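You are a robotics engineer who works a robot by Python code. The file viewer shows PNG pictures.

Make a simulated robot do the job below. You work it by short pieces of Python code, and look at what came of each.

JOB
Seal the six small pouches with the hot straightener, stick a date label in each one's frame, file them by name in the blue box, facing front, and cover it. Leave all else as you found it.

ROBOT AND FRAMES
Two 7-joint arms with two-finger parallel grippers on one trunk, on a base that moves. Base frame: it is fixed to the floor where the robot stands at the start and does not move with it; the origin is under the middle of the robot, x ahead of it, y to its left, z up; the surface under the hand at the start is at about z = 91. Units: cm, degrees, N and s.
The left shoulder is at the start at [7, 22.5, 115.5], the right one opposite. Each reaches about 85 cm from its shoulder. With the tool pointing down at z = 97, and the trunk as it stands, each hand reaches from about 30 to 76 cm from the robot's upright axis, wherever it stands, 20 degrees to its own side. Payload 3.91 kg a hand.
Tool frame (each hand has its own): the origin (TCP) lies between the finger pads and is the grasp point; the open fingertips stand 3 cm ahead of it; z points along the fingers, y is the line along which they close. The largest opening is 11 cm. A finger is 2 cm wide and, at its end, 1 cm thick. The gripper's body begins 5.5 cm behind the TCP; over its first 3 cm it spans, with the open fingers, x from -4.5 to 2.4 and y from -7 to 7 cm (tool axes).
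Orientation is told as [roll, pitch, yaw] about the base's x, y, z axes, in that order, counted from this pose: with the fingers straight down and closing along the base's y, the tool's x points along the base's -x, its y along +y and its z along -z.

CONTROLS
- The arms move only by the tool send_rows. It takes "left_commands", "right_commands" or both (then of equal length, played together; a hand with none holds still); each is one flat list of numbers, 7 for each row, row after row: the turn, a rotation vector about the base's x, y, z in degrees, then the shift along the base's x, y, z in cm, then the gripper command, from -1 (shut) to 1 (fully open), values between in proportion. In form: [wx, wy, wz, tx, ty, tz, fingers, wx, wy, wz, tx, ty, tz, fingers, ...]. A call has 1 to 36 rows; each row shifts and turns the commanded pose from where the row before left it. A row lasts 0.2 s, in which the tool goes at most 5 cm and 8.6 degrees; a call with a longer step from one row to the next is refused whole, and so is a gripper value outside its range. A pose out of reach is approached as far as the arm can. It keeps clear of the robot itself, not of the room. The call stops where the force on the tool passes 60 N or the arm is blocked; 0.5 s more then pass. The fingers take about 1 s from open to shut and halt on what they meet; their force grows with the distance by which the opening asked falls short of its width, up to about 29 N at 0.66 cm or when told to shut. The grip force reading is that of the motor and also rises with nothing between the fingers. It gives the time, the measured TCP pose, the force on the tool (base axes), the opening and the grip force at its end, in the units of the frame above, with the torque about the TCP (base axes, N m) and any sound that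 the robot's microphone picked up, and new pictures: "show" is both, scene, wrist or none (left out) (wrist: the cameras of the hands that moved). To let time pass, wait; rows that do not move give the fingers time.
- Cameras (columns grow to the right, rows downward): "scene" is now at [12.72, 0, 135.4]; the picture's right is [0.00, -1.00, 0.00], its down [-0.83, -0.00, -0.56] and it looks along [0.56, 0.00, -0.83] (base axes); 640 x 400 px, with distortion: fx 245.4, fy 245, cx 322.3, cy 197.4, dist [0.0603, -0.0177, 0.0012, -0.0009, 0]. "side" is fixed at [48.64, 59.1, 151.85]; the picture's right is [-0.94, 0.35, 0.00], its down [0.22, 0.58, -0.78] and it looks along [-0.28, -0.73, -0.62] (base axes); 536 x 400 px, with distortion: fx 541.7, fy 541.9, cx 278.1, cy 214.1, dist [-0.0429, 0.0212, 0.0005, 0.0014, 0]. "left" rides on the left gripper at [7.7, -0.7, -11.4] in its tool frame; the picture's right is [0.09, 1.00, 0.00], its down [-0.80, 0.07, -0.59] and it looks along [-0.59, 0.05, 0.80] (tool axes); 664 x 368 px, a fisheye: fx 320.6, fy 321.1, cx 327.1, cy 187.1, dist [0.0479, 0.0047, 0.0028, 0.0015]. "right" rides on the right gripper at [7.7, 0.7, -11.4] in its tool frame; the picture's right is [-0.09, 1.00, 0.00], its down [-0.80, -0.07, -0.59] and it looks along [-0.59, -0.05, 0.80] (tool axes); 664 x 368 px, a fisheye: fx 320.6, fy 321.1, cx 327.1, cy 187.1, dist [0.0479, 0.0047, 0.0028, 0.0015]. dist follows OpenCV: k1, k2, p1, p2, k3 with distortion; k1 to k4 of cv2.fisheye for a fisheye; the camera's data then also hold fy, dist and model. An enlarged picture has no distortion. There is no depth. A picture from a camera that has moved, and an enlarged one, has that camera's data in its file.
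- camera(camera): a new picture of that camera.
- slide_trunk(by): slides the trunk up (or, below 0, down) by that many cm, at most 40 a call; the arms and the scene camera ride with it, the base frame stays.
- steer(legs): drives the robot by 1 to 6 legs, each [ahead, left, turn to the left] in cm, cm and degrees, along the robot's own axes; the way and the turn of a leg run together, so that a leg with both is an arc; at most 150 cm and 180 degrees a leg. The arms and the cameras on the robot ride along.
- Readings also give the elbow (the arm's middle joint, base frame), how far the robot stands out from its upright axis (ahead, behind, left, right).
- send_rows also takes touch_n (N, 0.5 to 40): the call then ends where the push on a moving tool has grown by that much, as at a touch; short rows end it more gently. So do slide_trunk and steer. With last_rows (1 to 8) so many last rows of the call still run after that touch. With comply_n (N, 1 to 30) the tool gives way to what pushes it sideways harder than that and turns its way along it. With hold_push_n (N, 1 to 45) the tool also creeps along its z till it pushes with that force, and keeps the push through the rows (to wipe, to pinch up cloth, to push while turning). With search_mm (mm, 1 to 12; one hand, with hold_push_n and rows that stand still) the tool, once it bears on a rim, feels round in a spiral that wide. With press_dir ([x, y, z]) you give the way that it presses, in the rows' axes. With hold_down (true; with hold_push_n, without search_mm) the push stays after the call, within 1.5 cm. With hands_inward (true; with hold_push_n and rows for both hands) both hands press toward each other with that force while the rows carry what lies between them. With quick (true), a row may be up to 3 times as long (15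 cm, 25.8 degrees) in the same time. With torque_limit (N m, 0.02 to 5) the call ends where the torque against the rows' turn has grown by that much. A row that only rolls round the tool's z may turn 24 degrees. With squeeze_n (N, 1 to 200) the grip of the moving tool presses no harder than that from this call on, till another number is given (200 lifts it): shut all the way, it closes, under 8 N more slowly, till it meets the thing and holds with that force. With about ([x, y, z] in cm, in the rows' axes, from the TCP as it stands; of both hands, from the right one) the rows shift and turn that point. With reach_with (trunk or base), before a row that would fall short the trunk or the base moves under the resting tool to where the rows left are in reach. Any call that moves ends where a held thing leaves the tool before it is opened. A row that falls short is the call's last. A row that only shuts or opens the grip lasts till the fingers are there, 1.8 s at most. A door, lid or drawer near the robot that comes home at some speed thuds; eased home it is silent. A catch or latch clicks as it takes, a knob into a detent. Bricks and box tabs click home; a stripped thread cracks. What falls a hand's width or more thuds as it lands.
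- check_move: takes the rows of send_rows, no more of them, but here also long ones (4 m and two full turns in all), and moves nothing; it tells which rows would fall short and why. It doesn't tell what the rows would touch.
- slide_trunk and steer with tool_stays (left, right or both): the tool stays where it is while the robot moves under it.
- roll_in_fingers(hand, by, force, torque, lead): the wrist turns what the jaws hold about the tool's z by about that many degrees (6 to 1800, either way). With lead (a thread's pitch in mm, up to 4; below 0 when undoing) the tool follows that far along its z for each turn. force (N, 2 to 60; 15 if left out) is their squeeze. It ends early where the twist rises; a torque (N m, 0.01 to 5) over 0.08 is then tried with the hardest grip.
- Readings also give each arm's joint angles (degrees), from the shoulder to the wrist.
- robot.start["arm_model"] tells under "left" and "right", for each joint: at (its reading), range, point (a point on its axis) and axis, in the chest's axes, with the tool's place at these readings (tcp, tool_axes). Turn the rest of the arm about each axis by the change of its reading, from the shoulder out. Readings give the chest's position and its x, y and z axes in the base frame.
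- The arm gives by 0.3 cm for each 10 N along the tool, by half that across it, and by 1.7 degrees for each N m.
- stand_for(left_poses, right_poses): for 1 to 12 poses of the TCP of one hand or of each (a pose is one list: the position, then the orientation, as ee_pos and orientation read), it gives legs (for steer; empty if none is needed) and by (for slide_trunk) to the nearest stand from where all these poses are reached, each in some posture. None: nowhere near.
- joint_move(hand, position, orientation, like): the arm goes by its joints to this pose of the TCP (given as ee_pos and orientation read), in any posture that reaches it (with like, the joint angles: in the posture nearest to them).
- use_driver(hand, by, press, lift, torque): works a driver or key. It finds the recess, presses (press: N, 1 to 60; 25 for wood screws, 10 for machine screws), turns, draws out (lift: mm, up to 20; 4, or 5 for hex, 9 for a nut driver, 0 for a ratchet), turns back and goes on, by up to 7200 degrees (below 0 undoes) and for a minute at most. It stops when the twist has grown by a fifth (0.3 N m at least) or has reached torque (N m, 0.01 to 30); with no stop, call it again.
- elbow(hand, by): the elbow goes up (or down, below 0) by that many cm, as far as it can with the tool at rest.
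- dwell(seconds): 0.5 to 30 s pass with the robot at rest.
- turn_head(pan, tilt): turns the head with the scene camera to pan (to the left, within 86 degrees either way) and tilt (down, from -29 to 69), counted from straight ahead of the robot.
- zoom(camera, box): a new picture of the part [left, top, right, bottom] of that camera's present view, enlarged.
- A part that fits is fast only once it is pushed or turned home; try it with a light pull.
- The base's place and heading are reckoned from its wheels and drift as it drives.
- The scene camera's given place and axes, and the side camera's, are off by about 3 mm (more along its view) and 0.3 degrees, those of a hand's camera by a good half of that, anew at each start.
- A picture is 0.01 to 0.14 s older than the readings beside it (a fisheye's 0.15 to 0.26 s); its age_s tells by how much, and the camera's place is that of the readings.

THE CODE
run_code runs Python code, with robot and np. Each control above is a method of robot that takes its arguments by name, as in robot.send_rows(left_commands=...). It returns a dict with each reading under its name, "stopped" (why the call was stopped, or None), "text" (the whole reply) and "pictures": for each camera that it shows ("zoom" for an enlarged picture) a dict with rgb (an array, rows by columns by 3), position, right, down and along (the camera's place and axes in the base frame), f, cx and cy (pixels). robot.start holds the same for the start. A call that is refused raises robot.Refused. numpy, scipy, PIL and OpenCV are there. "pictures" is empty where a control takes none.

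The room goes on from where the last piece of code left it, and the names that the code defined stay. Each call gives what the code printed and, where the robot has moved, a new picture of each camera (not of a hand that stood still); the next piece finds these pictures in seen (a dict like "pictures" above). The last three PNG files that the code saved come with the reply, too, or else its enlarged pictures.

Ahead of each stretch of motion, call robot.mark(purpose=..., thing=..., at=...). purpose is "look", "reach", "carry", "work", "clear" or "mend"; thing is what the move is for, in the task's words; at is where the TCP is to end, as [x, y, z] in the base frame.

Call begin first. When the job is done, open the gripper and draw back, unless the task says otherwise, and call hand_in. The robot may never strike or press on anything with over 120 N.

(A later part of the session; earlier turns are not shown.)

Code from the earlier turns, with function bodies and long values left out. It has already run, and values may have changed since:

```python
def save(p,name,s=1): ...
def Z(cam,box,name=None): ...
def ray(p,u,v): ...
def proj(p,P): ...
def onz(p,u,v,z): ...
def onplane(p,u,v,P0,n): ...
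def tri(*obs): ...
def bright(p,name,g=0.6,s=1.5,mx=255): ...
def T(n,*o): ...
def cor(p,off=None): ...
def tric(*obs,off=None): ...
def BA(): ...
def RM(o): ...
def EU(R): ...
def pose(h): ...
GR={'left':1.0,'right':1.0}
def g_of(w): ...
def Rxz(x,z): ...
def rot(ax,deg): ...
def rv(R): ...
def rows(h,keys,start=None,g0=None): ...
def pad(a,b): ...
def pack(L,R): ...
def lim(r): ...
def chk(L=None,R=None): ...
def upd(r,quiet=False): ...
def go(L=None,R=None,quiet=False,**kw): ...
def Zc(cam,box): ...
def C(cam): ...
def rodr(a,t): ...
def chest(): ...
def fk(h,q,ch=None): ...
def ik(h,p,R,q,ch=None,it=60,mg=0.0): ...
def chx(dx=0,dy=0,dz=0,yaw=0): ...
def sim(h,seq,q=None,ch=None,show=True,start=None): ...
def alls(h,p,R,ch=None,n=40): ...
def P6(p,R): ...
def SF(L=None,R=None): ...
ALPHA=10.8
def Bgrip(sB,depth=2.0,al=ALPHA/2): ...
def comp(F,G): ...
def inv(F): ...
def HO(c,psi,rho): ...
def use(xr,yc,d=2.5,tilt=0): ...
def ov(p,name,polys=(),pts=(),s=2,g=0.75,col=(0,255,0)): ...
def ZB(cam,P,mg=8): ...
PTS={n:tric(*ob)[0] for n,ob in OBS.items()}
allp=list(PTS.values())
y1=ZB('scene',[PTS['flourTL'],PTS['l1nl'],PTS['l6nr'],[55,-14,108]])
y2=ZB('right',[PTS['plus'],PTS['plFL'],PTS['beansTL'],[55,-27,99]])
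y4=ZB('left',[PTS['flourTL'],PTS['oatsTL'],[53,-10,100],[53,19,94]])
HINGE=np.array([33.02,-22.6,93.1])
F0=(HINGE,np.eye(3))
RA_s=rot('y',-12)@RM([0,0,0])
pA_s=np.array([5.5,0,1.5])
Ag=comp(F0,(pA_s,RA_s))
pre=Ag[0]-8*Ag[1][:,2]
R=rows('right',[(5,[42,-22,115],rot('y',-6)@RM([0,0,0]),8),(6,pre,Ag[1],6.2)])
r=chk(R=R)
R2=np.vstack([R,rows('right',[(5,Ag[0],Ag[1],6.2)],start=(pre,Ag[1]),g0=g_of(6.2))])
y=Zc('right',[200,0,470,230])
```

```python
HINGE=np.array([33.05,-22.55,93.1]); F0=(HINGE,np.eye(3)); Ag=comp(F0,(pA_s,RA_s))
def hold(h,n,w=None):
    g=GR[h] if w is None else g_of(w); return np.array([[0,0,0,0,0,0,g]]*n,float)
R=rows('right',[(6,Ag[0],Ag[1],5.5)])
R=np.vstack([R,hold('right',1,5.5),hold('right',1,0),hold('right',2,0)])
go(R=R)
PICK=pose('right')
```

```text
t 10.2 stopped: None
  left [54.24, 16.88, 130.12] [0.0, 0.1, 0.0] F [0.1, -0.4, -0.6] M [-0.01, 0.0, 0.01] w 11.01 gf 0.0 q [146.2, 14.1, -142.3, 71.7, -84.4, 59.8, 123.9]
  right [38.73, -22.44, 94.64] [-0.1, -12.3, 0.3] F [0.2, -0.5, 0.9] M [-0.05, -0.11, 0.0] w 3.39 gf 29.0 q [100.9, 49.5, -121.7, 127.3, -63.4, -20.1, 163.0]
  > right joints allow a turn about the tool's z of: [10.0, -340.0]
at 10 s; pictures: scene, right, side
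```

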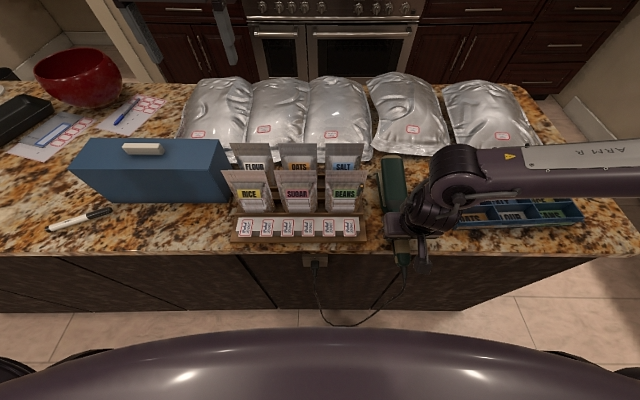

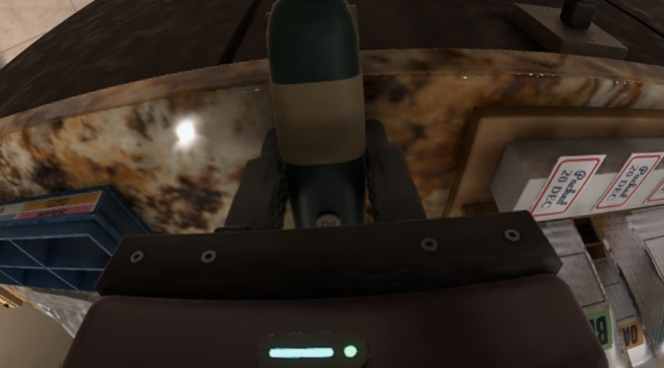

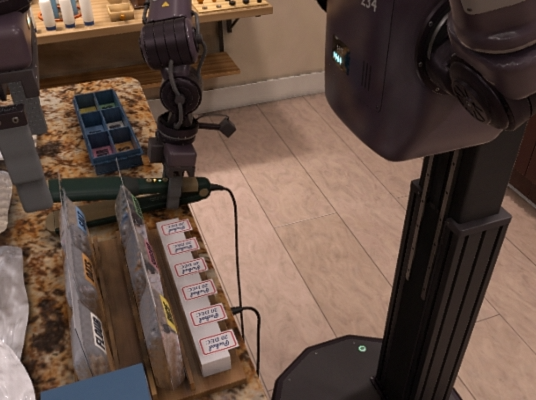

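```python
robot.mark(purpose='carry',thing='hot straightener',at=[40.8,-19.2,121.1])
p,Rr=pose('right')
R=np.vstack([rows('right',[(5,p+[0,0,4],Rr,None)]),hold('right',5)])
r=go(R=R); print(r['text'])
y=Zc('side',[40,120,240,260]); ov(y,'a.png',pts=[PTS[n]+pose('right')[0]-PICK[0] for n in ('plus','green','hinge','plFL')])
```

```text
t 12.3 stopped: None
  left [54.27, 16.89, 130.12] [0.0, 0.1, 0.0] F [0.3, -0.2, 0.6] M [-0.01, -0.04, -0.01] w 11.01 gf 0.0 q [146.3, 14.1, -142.3, 71.8, -84.5, 59.8, 124.0]
  right [38.56, -22.44, 98.42] [0.1, -12.1, 0.2] F [0.1, -0.1, -4.0] M [0.03, 0.29, -0.03] w 3.39 gf 29.0 q [105.4, 51.3, -117.8, 130.8, -68.9, -14.8, 165.9]
  > right joints allow a turn about the tool's z of: [10.0, -340.0]
time: 12.3
left_ee_pos: [54.27, 16.89, 130.12]
left_orientation: [0.0, 0.1, 0.0]
left_ft_force: [0.3, -0.2, 0.6]
left_mean force: [0.38, 0.17, -0.04]
left_moment: [-0.01, -0.04, -0.01]
left_grip_width: 11.01
left_gripper_force: 0.0
left_joint angles: [146.3, 14.1, -142.3, 71.8, -84.5, 59.8, 124.0]
left_elbow: [24.6, 24.68, 152.63]
right_ee_pos: [38.56, -22.44, 98.42]
right_orientation: [0.1, -12.1, 0.2]
right_ft_force: [0.1, -0.1, -4.0]
right_mean force: [-0.12, 0.23, -4.24]
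right_moment: [0.03, 0.29, -0.03]
right_grip_width: 3.39
right_gripper_force: 29.0
right_joint angles: [105.4, 51.3, -117.8, 130.8, -68.9, -14.8, 165.9]
right_elbow: [26.3, -48.86, 133.59]
right joints allow a turn about the tool's z of: [10.0, -340.0]
trunk travel left (down, up): [-79.0, 15.0]
robot x, y, heading: [-0.3, -4.38, -0.0]
stands out: [59.5, 26.5, 36.3, 52.3]
chest position: [0.56, -4.04, 129.16]
chest axes: [[1.0, -0.0004, -0.0044], [0.0004, 1.0, 0.0006], [0.0044, -0.0006, 1.0]]
head pan, tilt: [0.1, 55.7]
at 12 s; pictures: scene, right, side, a.png
```

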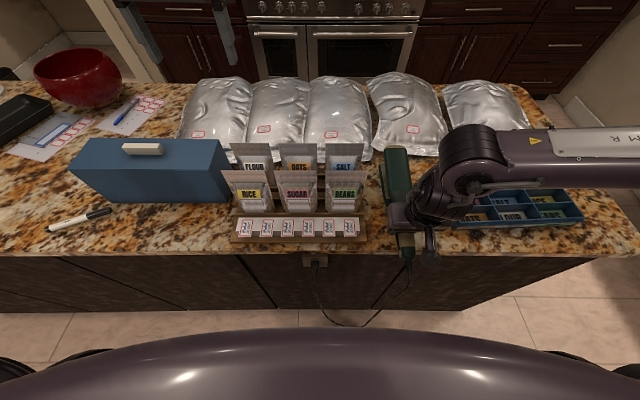

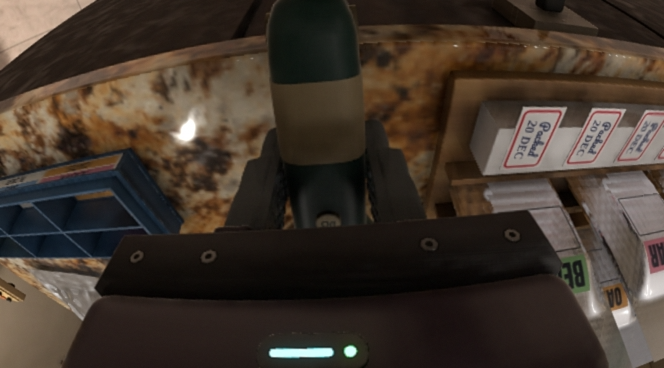

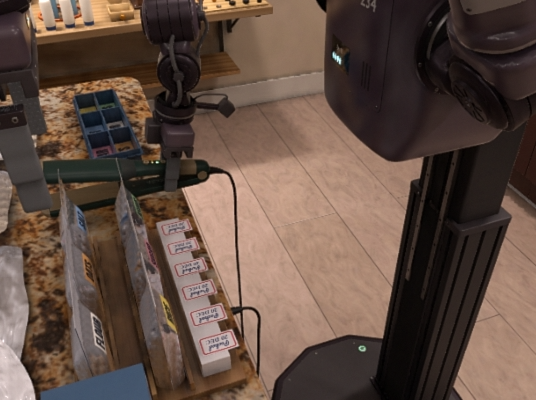

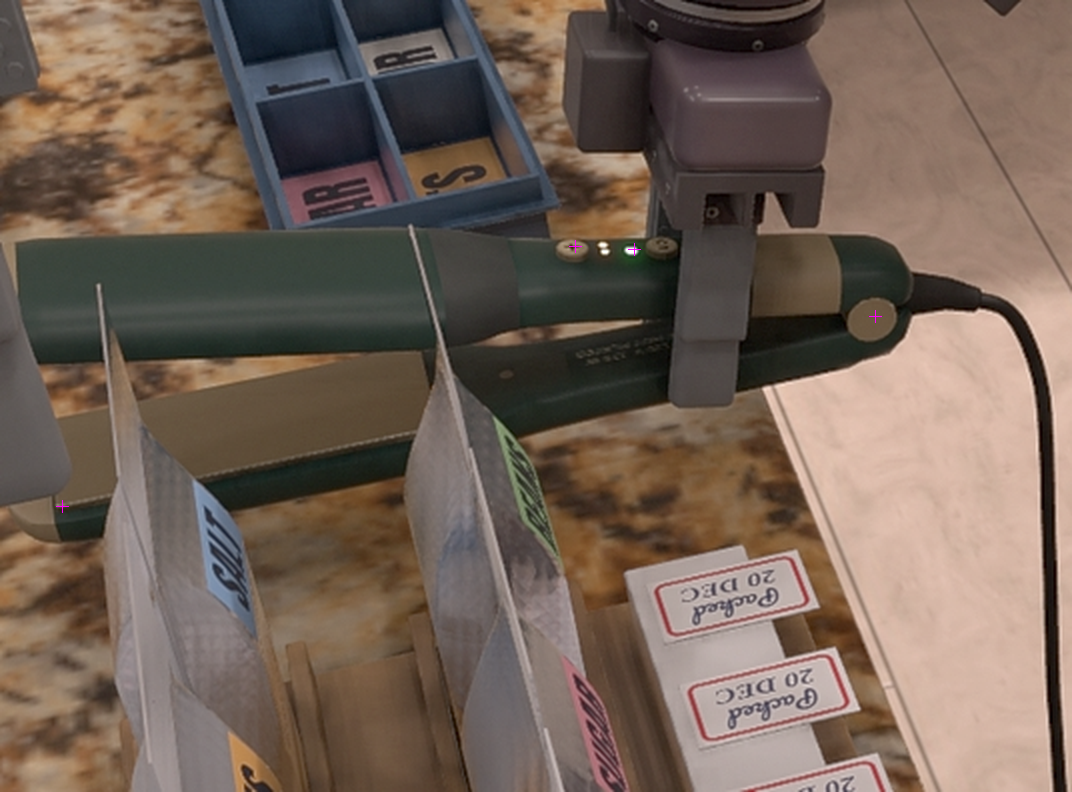

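```python
GA=comp(inv(F0),PICK)
SB=13.5
FH=HO([48,-14,120],35,40); A1=comp(FH,GA); B1=comp(FH,Bgrip(SB))
Bpre=(B1[0]-10.5*B1[1][:,2],B1[1])
print(A1[0],B1[0],Bpre[0],EU(B1[1]))
R=rows('right',[(6,[38.6,-22.6,108],rot('z',5)@GA[1],None),(6,[39.3,-22.3,117],rot('z',13)@rot('x',14)@GA[1],None),(9,A1[0],A1[1],None)])
L=rows('left',[(12,[50,6,129.5],rot('z',-75)@rot('y',-8)@RM([0,0,0]),10.5),(14,Bpre[0],Bpre[1],10)])
L,R=pad(L,R)
chk(L,R)
L2=np.vstack([L,rows('left',[(5,B1[0],B1[1],10)],start=Bpre,g0=g_of(10))]); chk(L2,R);
```

```text
[ 40.88 -20.09 121.25] [ 48.07 -16.82 119.69] [ 43.46 -10.23 126.44] [  49.87    4.13 -148.48]
rows (26, np.float64(7.7), np.float64(1.6)) (26, np.float64(4.7), np.float64(1.9))
every row is in reach
rows (31, np.float64(7.7), np.float64(2.7)) (26, np.float64(4.7), np.float64(1.9))
every row is in reach
at 12 s; pictures: scene, side
```

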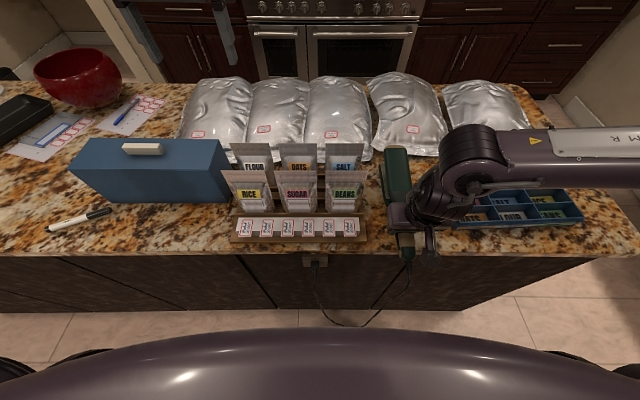

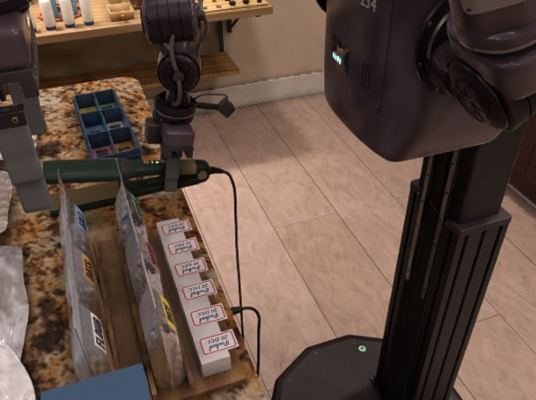

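```python
robot.mark(purpose='carry',thing='hot straightener, to the left hand',at=[float(v) for v in A1[0]])
r=go(L,R)
def strmodel(F,al=ALPHA):
    out=[]
    for Ra,sg in ((np.eye(3),-1),(rot('y',-al),1)):
        for w in (2.4,-2.4):
            out.append([F[0]+F[1]@Ra@np.array(v) for v in ([14.75,w,0],[26.3,w,0])])
        out.append([F[0]+F[1]@Ra@np.array(v) for v in ([14.75,2.4,0],[14.75,-2.4,0])])
        out.append([F[0]+F[1]@Ra@np.array(v) for v in ([26.3,2.4,0],[26.3,-2.4,0])])
        out.append([F[0]+F[1]@Ra@np.array(v) for v in ([0,0,2.0*sg],[26.3,0,2.0*sg])])
    return out
F=comp(pose('right'),inv(GA))
y=Zc('left',[200,0,470,230]); ov(y,'a.png',polys=strmodel(F),s=1.5)
y_=ZB('scene',[F[0],F[0]+F[1]@[28,0,6],F[0]+F[1]@[28,0,-2]],mg=25); ov(y_,'b.png',polys=strmodel(F))
```

```text
t 19.0 stopped: None
  left [43.4, -10.17, 126.54] [49.6, 4.1, -148.6] F [0.5, 0.4, -0.3] M [0.05, 0.01, -0.02] w 10.0 gf 0.1 q [144.3, 32.5, -115.4, 126.0, -29.9, 3.8, 45.8]
  right [41.01, -19.97, 121.36] [40.6, -9.6, 27.0] F [0.6, 0.0, -3.7] M [-0.18, 0.18, 0.0] w 3.39 gf 28.9 q [127.1, 64.3, -109.9, 113.2, -64.9, 52.6, 124.5]
  > left joints allow a turn about the tool's z of: [230.0, -130.0]
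  > right joints allow a turn about the tool's z of: [50.0, -300.0]
at 19 s; pictures: scene, right, left, side, a.png, b.png
```

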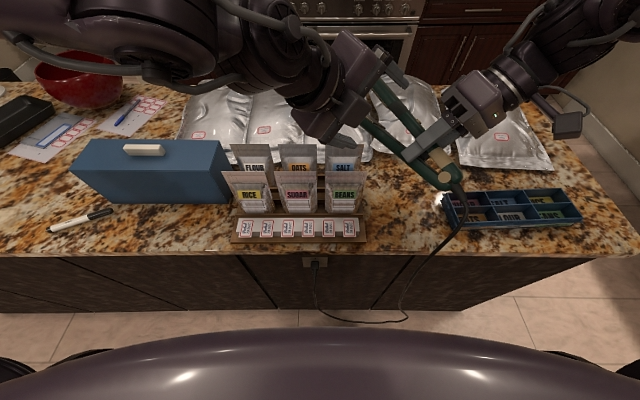

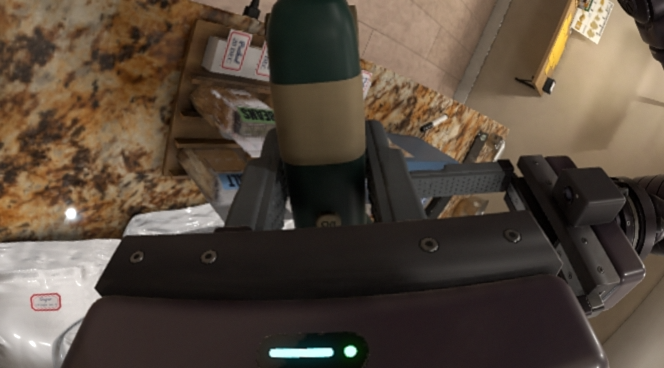

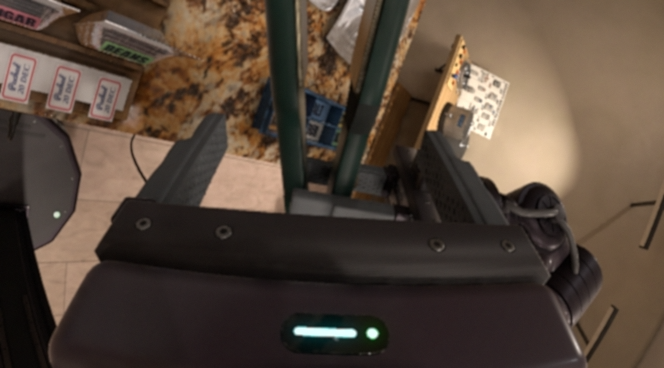

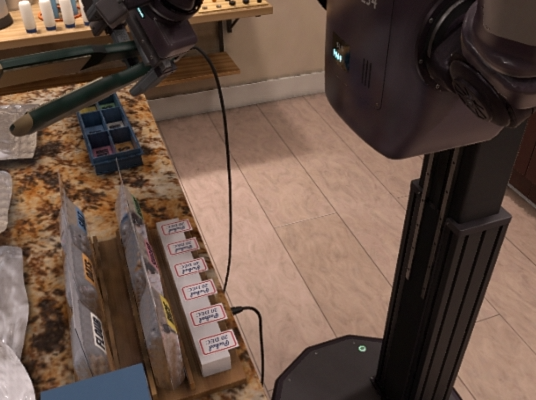

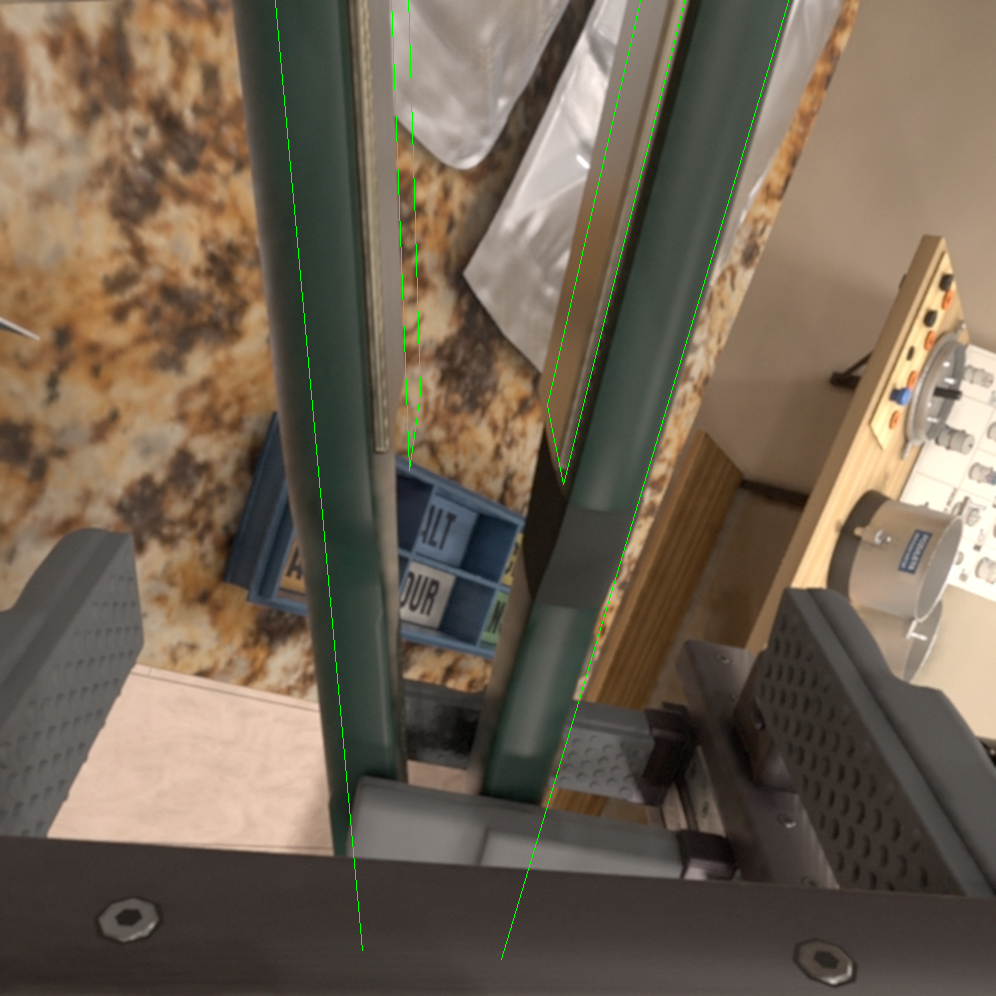

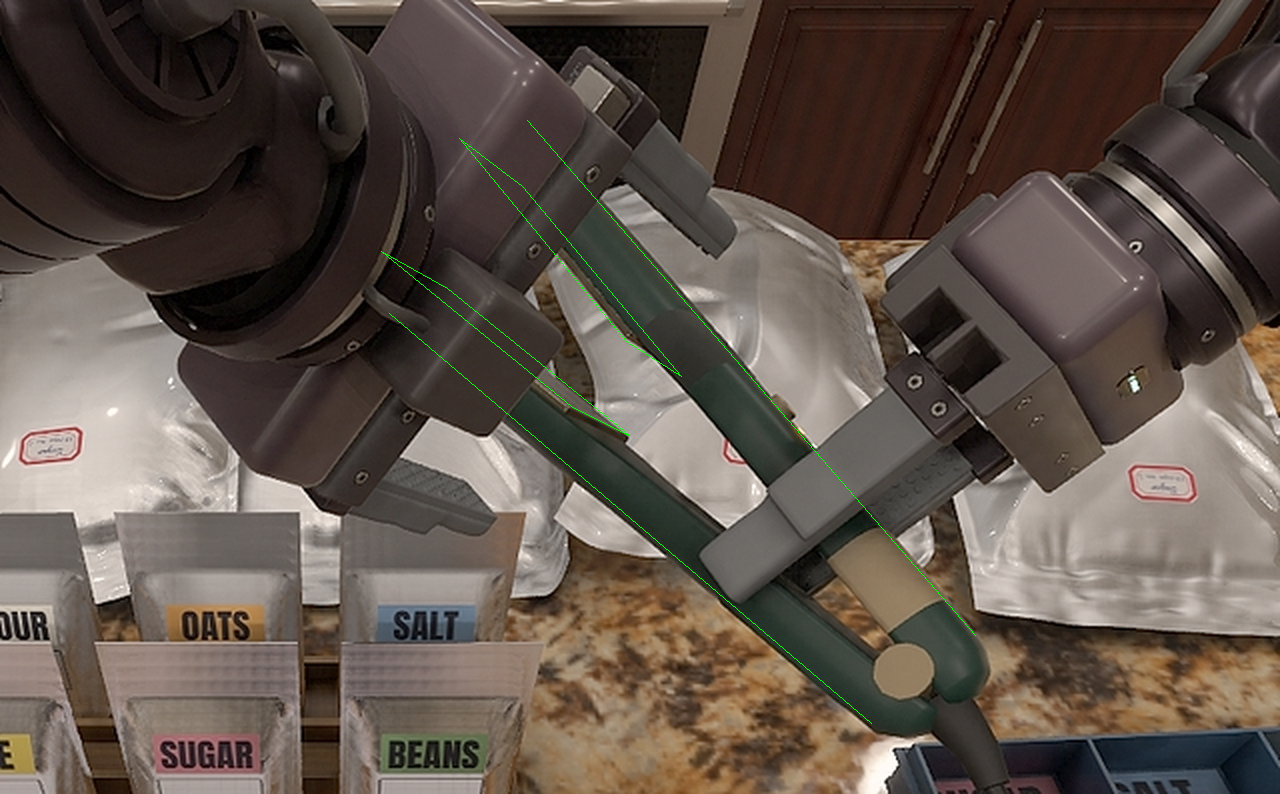

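```python
def toF(F,X): return F[1].T@(X-F[0])
for n,uv in dict(lowN=(387,451),lowF=(366,5),upN=(565,486),upF=(684,5)).items():
    X=toF(F,onplane(y,uv[0]/1.5,uv[1]/1.5,F[0]+F[1]@[0,2.4,0],F[1][:,1])); print(n,X,np.degrees(np.arctan2(X[2],X[0])))
for n,uv in dict(lowback=(283,450),lowbackF=(236,5),upback=(645,500),upbackF=(790,5)).items():
    X=toF(F,onplane(y,uv[0]/1.5,uv[1]/1.5,F[0]+F[1]@[0,1.6,0],F[1][:,1])); print(n,X,np.degrees(np.arctan2(X[2],X[0])))
print('hinge cap',toF(F,onplane(y_,903/2,671/2,F[0]+F[1]@[0,1.55,0],F[1][:,1])))
print('plus',toF(F,onplane(y_,784/2,404/2,F[0],F[1][:,1])))
X,e=tri((y,387/1.5,451/1.5),(y_,570/2,408/2)); print(toF(F,X),e)
```

```text
lowN [15.11  2.4  -0.38] -1.4429482861119571
lowF [21.37  2.4  -0.36] -0.9634502163140868
upN [14.46  2.4   2.8 ] 10.947287427496526
upF [21.35  2.4   4.08] 10.820617551392786
lowback [14.86  1.6  -2.37] -9.06182126480302
lowbackF [21.39  1.6  -2.33] -6.21099896237162
upback [13.89  1.6   4.41] 17.60216083632194
upbackF [21.36  1.6   5.76] 15.089246187646737
hinge cap [0.1  1.55 0.01]
plus [9.43 0.   4.07]
[14.99  2.04 -0.27] [0.14 0.14]
at 19 s; pictures: none, as the robot has not moved
```

```python
B1=comp(F,Bgrip(SB,2.0,4.5))
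robot.mark(purpose='reach',thing='hot straightener, across its jaws',at=[float(v) for v in B1[0]])
L=np.vstack([rows('left',[(7,B1[0],B1[1],9)]),hold('left',1,9),hold('left',1,7.5),hold('left',1,6),hold('left',1,5),hold('left',1,0),hold('left',4,0)])
r=go(L); print(r['left_mean force'],r['right_mean force'])
y=Zc('left',[200,0,470,230]); ov(y,'a.png',s=1.5)
y_=ZB('scene',[F[0],F[0]+F[1]@[28,0,6],F[0]+F[1]@[28,0,-2]],mg=25); ov(y_,'b.png')
```

```text
t 24.0 stopped: None
  left [48.09, -16.59, 119.32] [49.9, 3.5, -148.0] F [1.9, 2.6, 0.7] M [-0.08, 0.01, -0.06] w 3.97 gf 28.3 q [131.1, 17.2, -118.3, 113.2, -24.2, -5.4, 42.8]
  right [41.05, -19.98, 121.55] [40.6, -9.9, 26.7] F [-1.4, -2.7, -1.8] M [-0.09, 0.06, -0.1] w 3.39 gf 28.8 q [127.8, 64.6, -110.3, 113.5, -64.6, 52.7, 124.8]
  > left joints allow a turn about the tool's z of: [230.0, -160.0]
  > heard: click
[1.28, 1.7, -0.05] [-1.29, -1.59, -2.75]
at 24 s; pictures: scene, left, side, a.png, b.png
```

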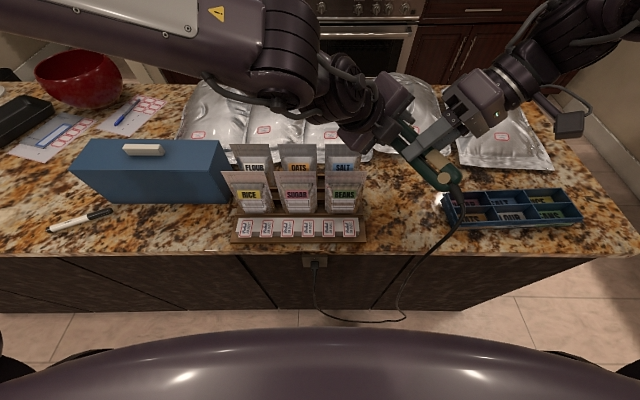

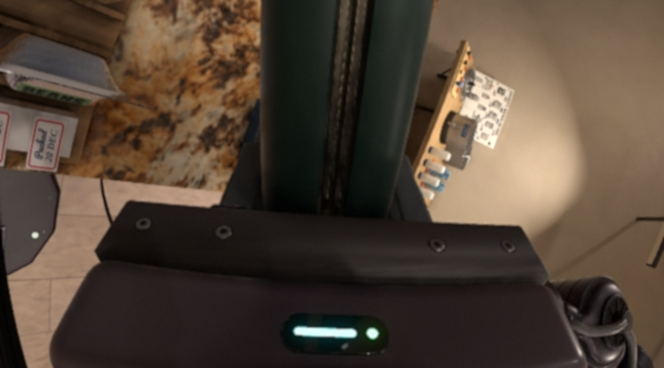

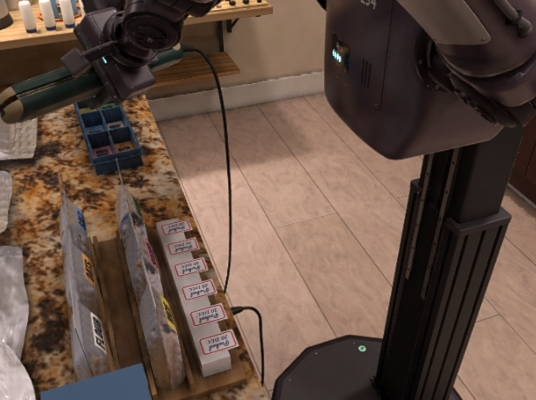

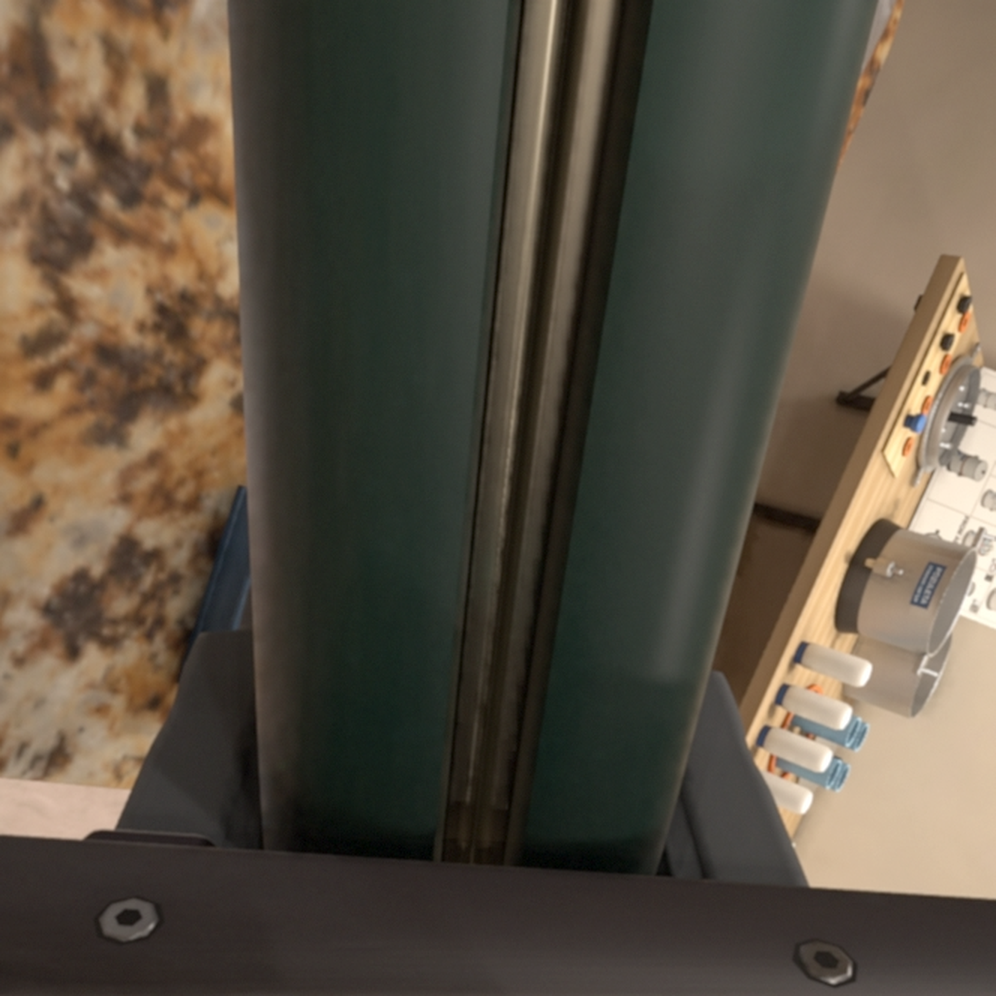

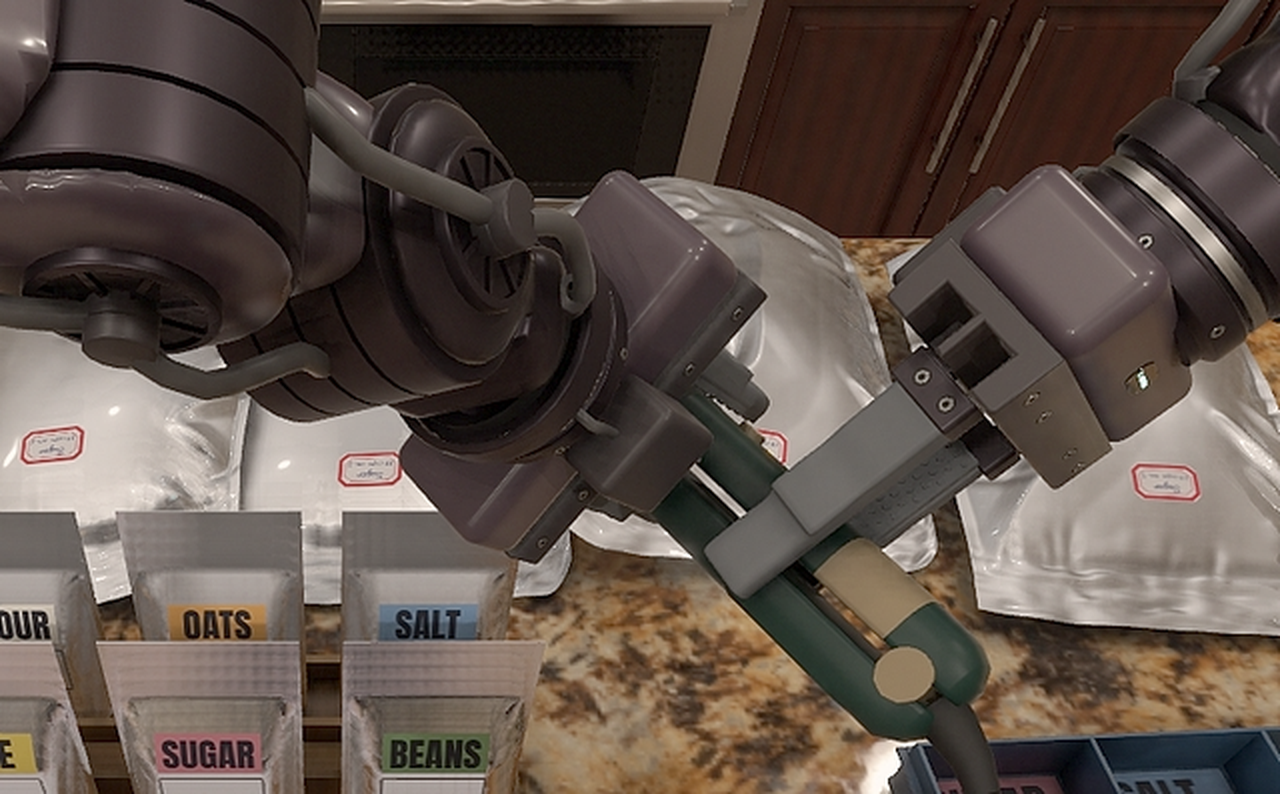

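```python
FC=comp(pose('left'),inv(Bgrip(SB,2.0,0)))   # closed straightener frame
GA_closed=comp(inv(FC),pose('right')); print(GA_closed[0],EU(GA_closed[1]), GA[0],EU(GA[1]))
robot.mark(purpose='clear',thing='hot straightener (right hand lets go)',at=[float(v) for v in pose('right')[0]])
r=go(R=np.vstack([hold('right',1,4.1),hold('right',3,4.1)]))
yb0=Zc('left',[200,0,470,230])
r=go(L=np.vstack([hold('left',1,4.9),hold('left',5,4.9)])); print(r['left_mean force'],r['right_mean force'])
y=Zc('left',[200,0,470,230]); ov(y,'a.png',s=1.5)
y_=ZB('scene',[F[0],F[0]+F[1]@[28,0,6],F[0]+F[1]@[28,0,-2]],mg=25); ov(y_,'b.png')
```

```text
[5.88 0.39 1.51] [-0.13 -8.28  0.14] [5.68 0.11 1.54] [ -0.1 -12.3   0.3]
t 26.3 stopped: None
  left [48.05, -16.79, 119.4] [50.2, 3.6, -148.1] F [-0.3, -0.8, 0.0] M [-0.08, -0.12, 0.03] w 3.97 gf 28.7 q [131.0, 17.2, -118.3, 113.4, -23.9, -5.9, 42.8]
  right [40.95, -20.21, 121.48] [40.6, -10.0, 26.7] F [0.0, -0.6, 0.2] M [0.01, 0.01, -0.02] w 4.13 gf 0.0 q [127.8, 64.8, -110.1, 113.5, -64.8, 52.7, 124.6]
  > right joints allow a turn about the tool's z of: [50.0, -300.0]
t 28.6 stopped: None
  left [47.97, -16.54, 119.63] [50.2, 3.6, -148.1] F [-0.9, 0.1, -1.0] M [-0.11, -0.08, -0.07] w 5.03 gf 4.3 q [131.1, 17.5, -118.2, 113.6, -23.9, -5.8, 42.7]
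  right [40.97, -20.21, 121.48] [40.6, -10.1, 26.6] F [1.0, -0.9, -0.4] M [0.02, 0.01, 0.04] w 4.14 gf 0.5 q [127.8, 64.7, -110.1, 113.5, -64.8, 52.7, 124.6]
  > left joints allow a turn about the tool's z of: [230.0, -150.0]
[-0.41, 0.3, -0.72] [0.28, -0.42, -0.42]
at 29 s; pictures: scene, right, left, side, a.png, b.png
```

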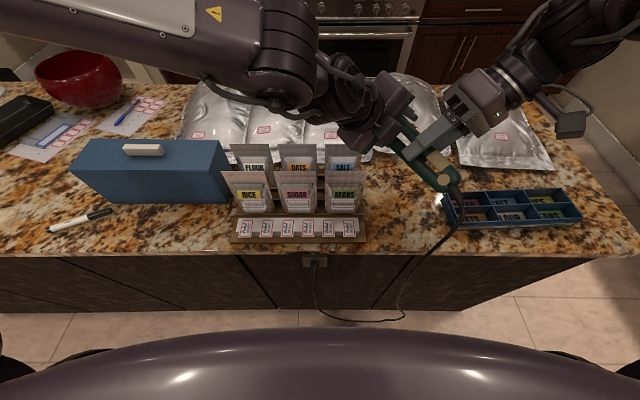

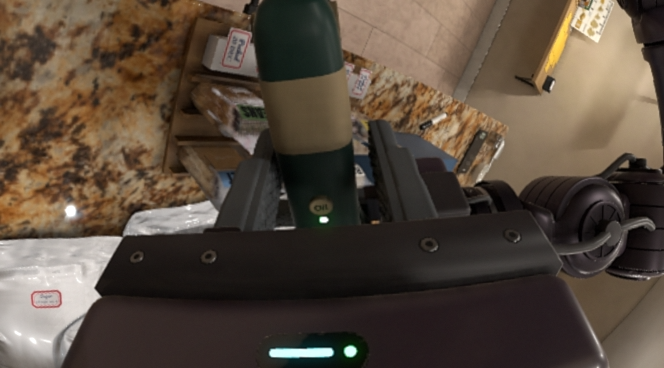

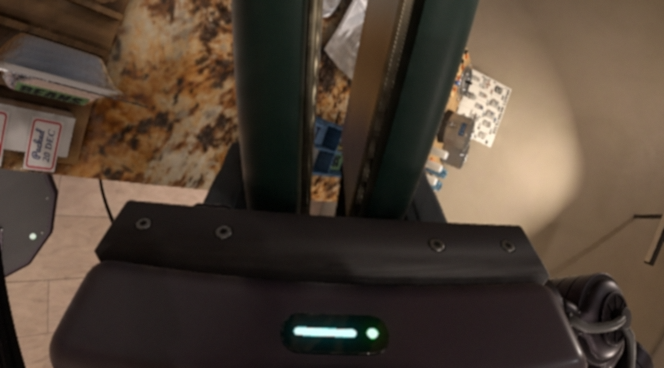

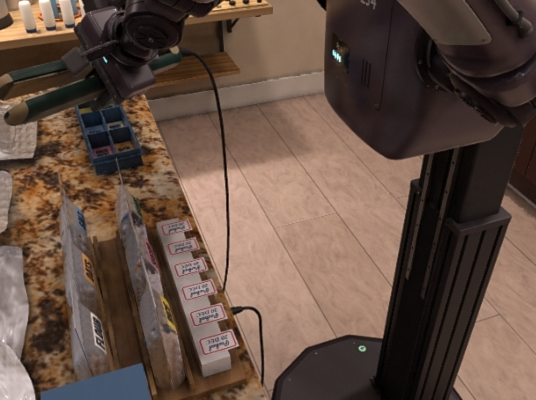

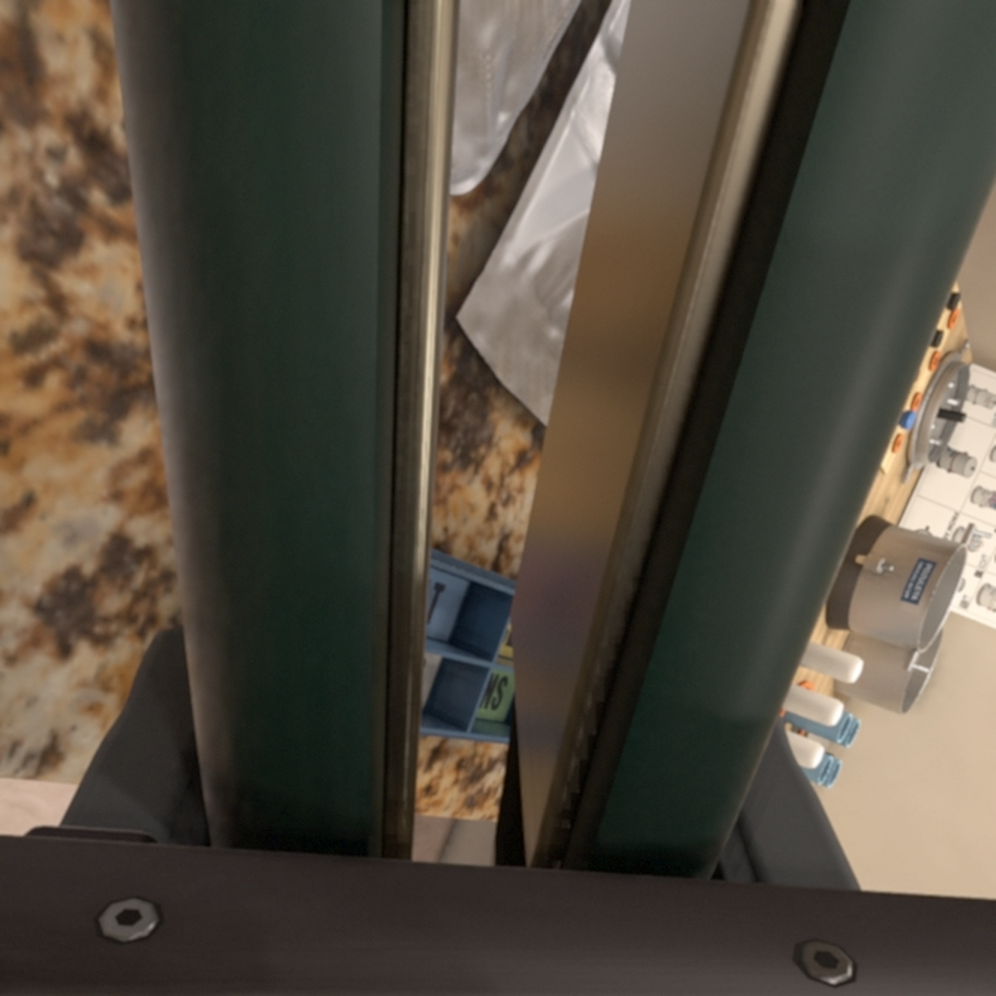

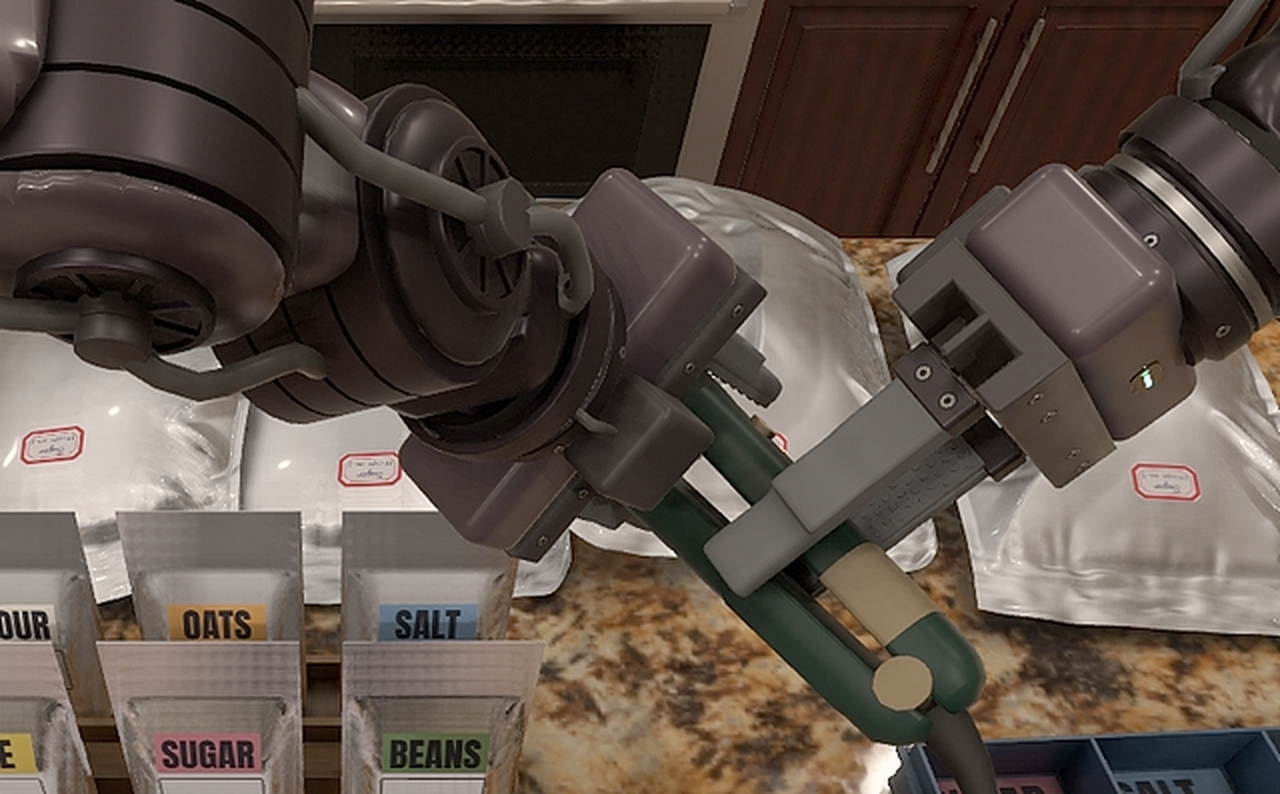

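```python
robot.mark(purpose='reach',thing='hot straightener, at the back of its plates',at=[float(v) for v in comp(FC,Bgrip(20,2.0,0))[0]])
go(R=np.vstack([hold('right',1,0),hold('right',1,0)]))
pB,RBc=pose('left')
L=rows('left',[(2,pB,RBc,7.5),(6,pB+6.5*RBc[:,0],RBc,8.0)])
go(L)
y=Zc('left',[200,0,470,230]); 
FB=comp(pose('left'),inv(Bgrip(20,2.0,0)))
ov(y,'a.png',s=1.5,polys=[[FB[0]+FB[1]@np.array(v) for v in ([20,2.4,0],[28,2.4,0])],[FB[0]+FB[1]@np.array(v) for v in ([26.3,2.4,1.5],[26.3,2.4,-1.5])]])
y_=ZB('scene',[F[0],F[0]+F[1]@[28,0,6],F[0]+F[1]@[28,0,-2]],mg=25); ov(y_,'b.png',pts=[FB[0]+FB[1]@np.array([0,1.55,0])])
y3=Zc('side',[0,0,200,150]); ov(y3,'c.png')
```

```text
t 29.8 stopped: None
  left [47.99, -16.53, 119.58] [50.3, 3.4, -148.1] F [1.6, 2.0, 0.1] M [-0.13, -0.05, -0.08] w 5.03 gf 4.3 q [131.0, 17.5, -118.2, 113.5, -23.9, -5.8, 42.7]
  right [40.94, -20.24, 121.43] [40.6, -9.9, 26.7] F [-2.0, -2.1, -0.9] M [0.0, 0.03, -0.03] w 3.4 gf 28.9 q [127.8, 64.8, -110.2, 113.5, -64.9, 52.7, 124.6]
  > right joints allow a turn about the tool's z of: [50.0, -300.0]
t 32.6 stopped: None
  left [53.54, -13.26, 120.03] [50.0, 3.3, -148.1] F [-0.2, 0.7, -0.4] M [-0.04, 0.04, 0.03] w 7.93 gf 0.5 q [129.4, 21.5, -122.0, 106.7, -20.9, 1.5, 34.8]
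  right [41.01, -20.21, 121.41] [40.5, -9.9, 26.4] F [0.9, -1.1, 1.0] M [-0.21, 0.11, -0.14] w 3.4 gf 29.1 q [127.8, 64.8, -110.2, 113.6, -64.9, 52.5, 124.9]
  > left joints allow a turn about the tool's z of: [220.0, -160.0]
at 33 s; pictures: scene, right, left, side, a.png, b.png, c.png
```

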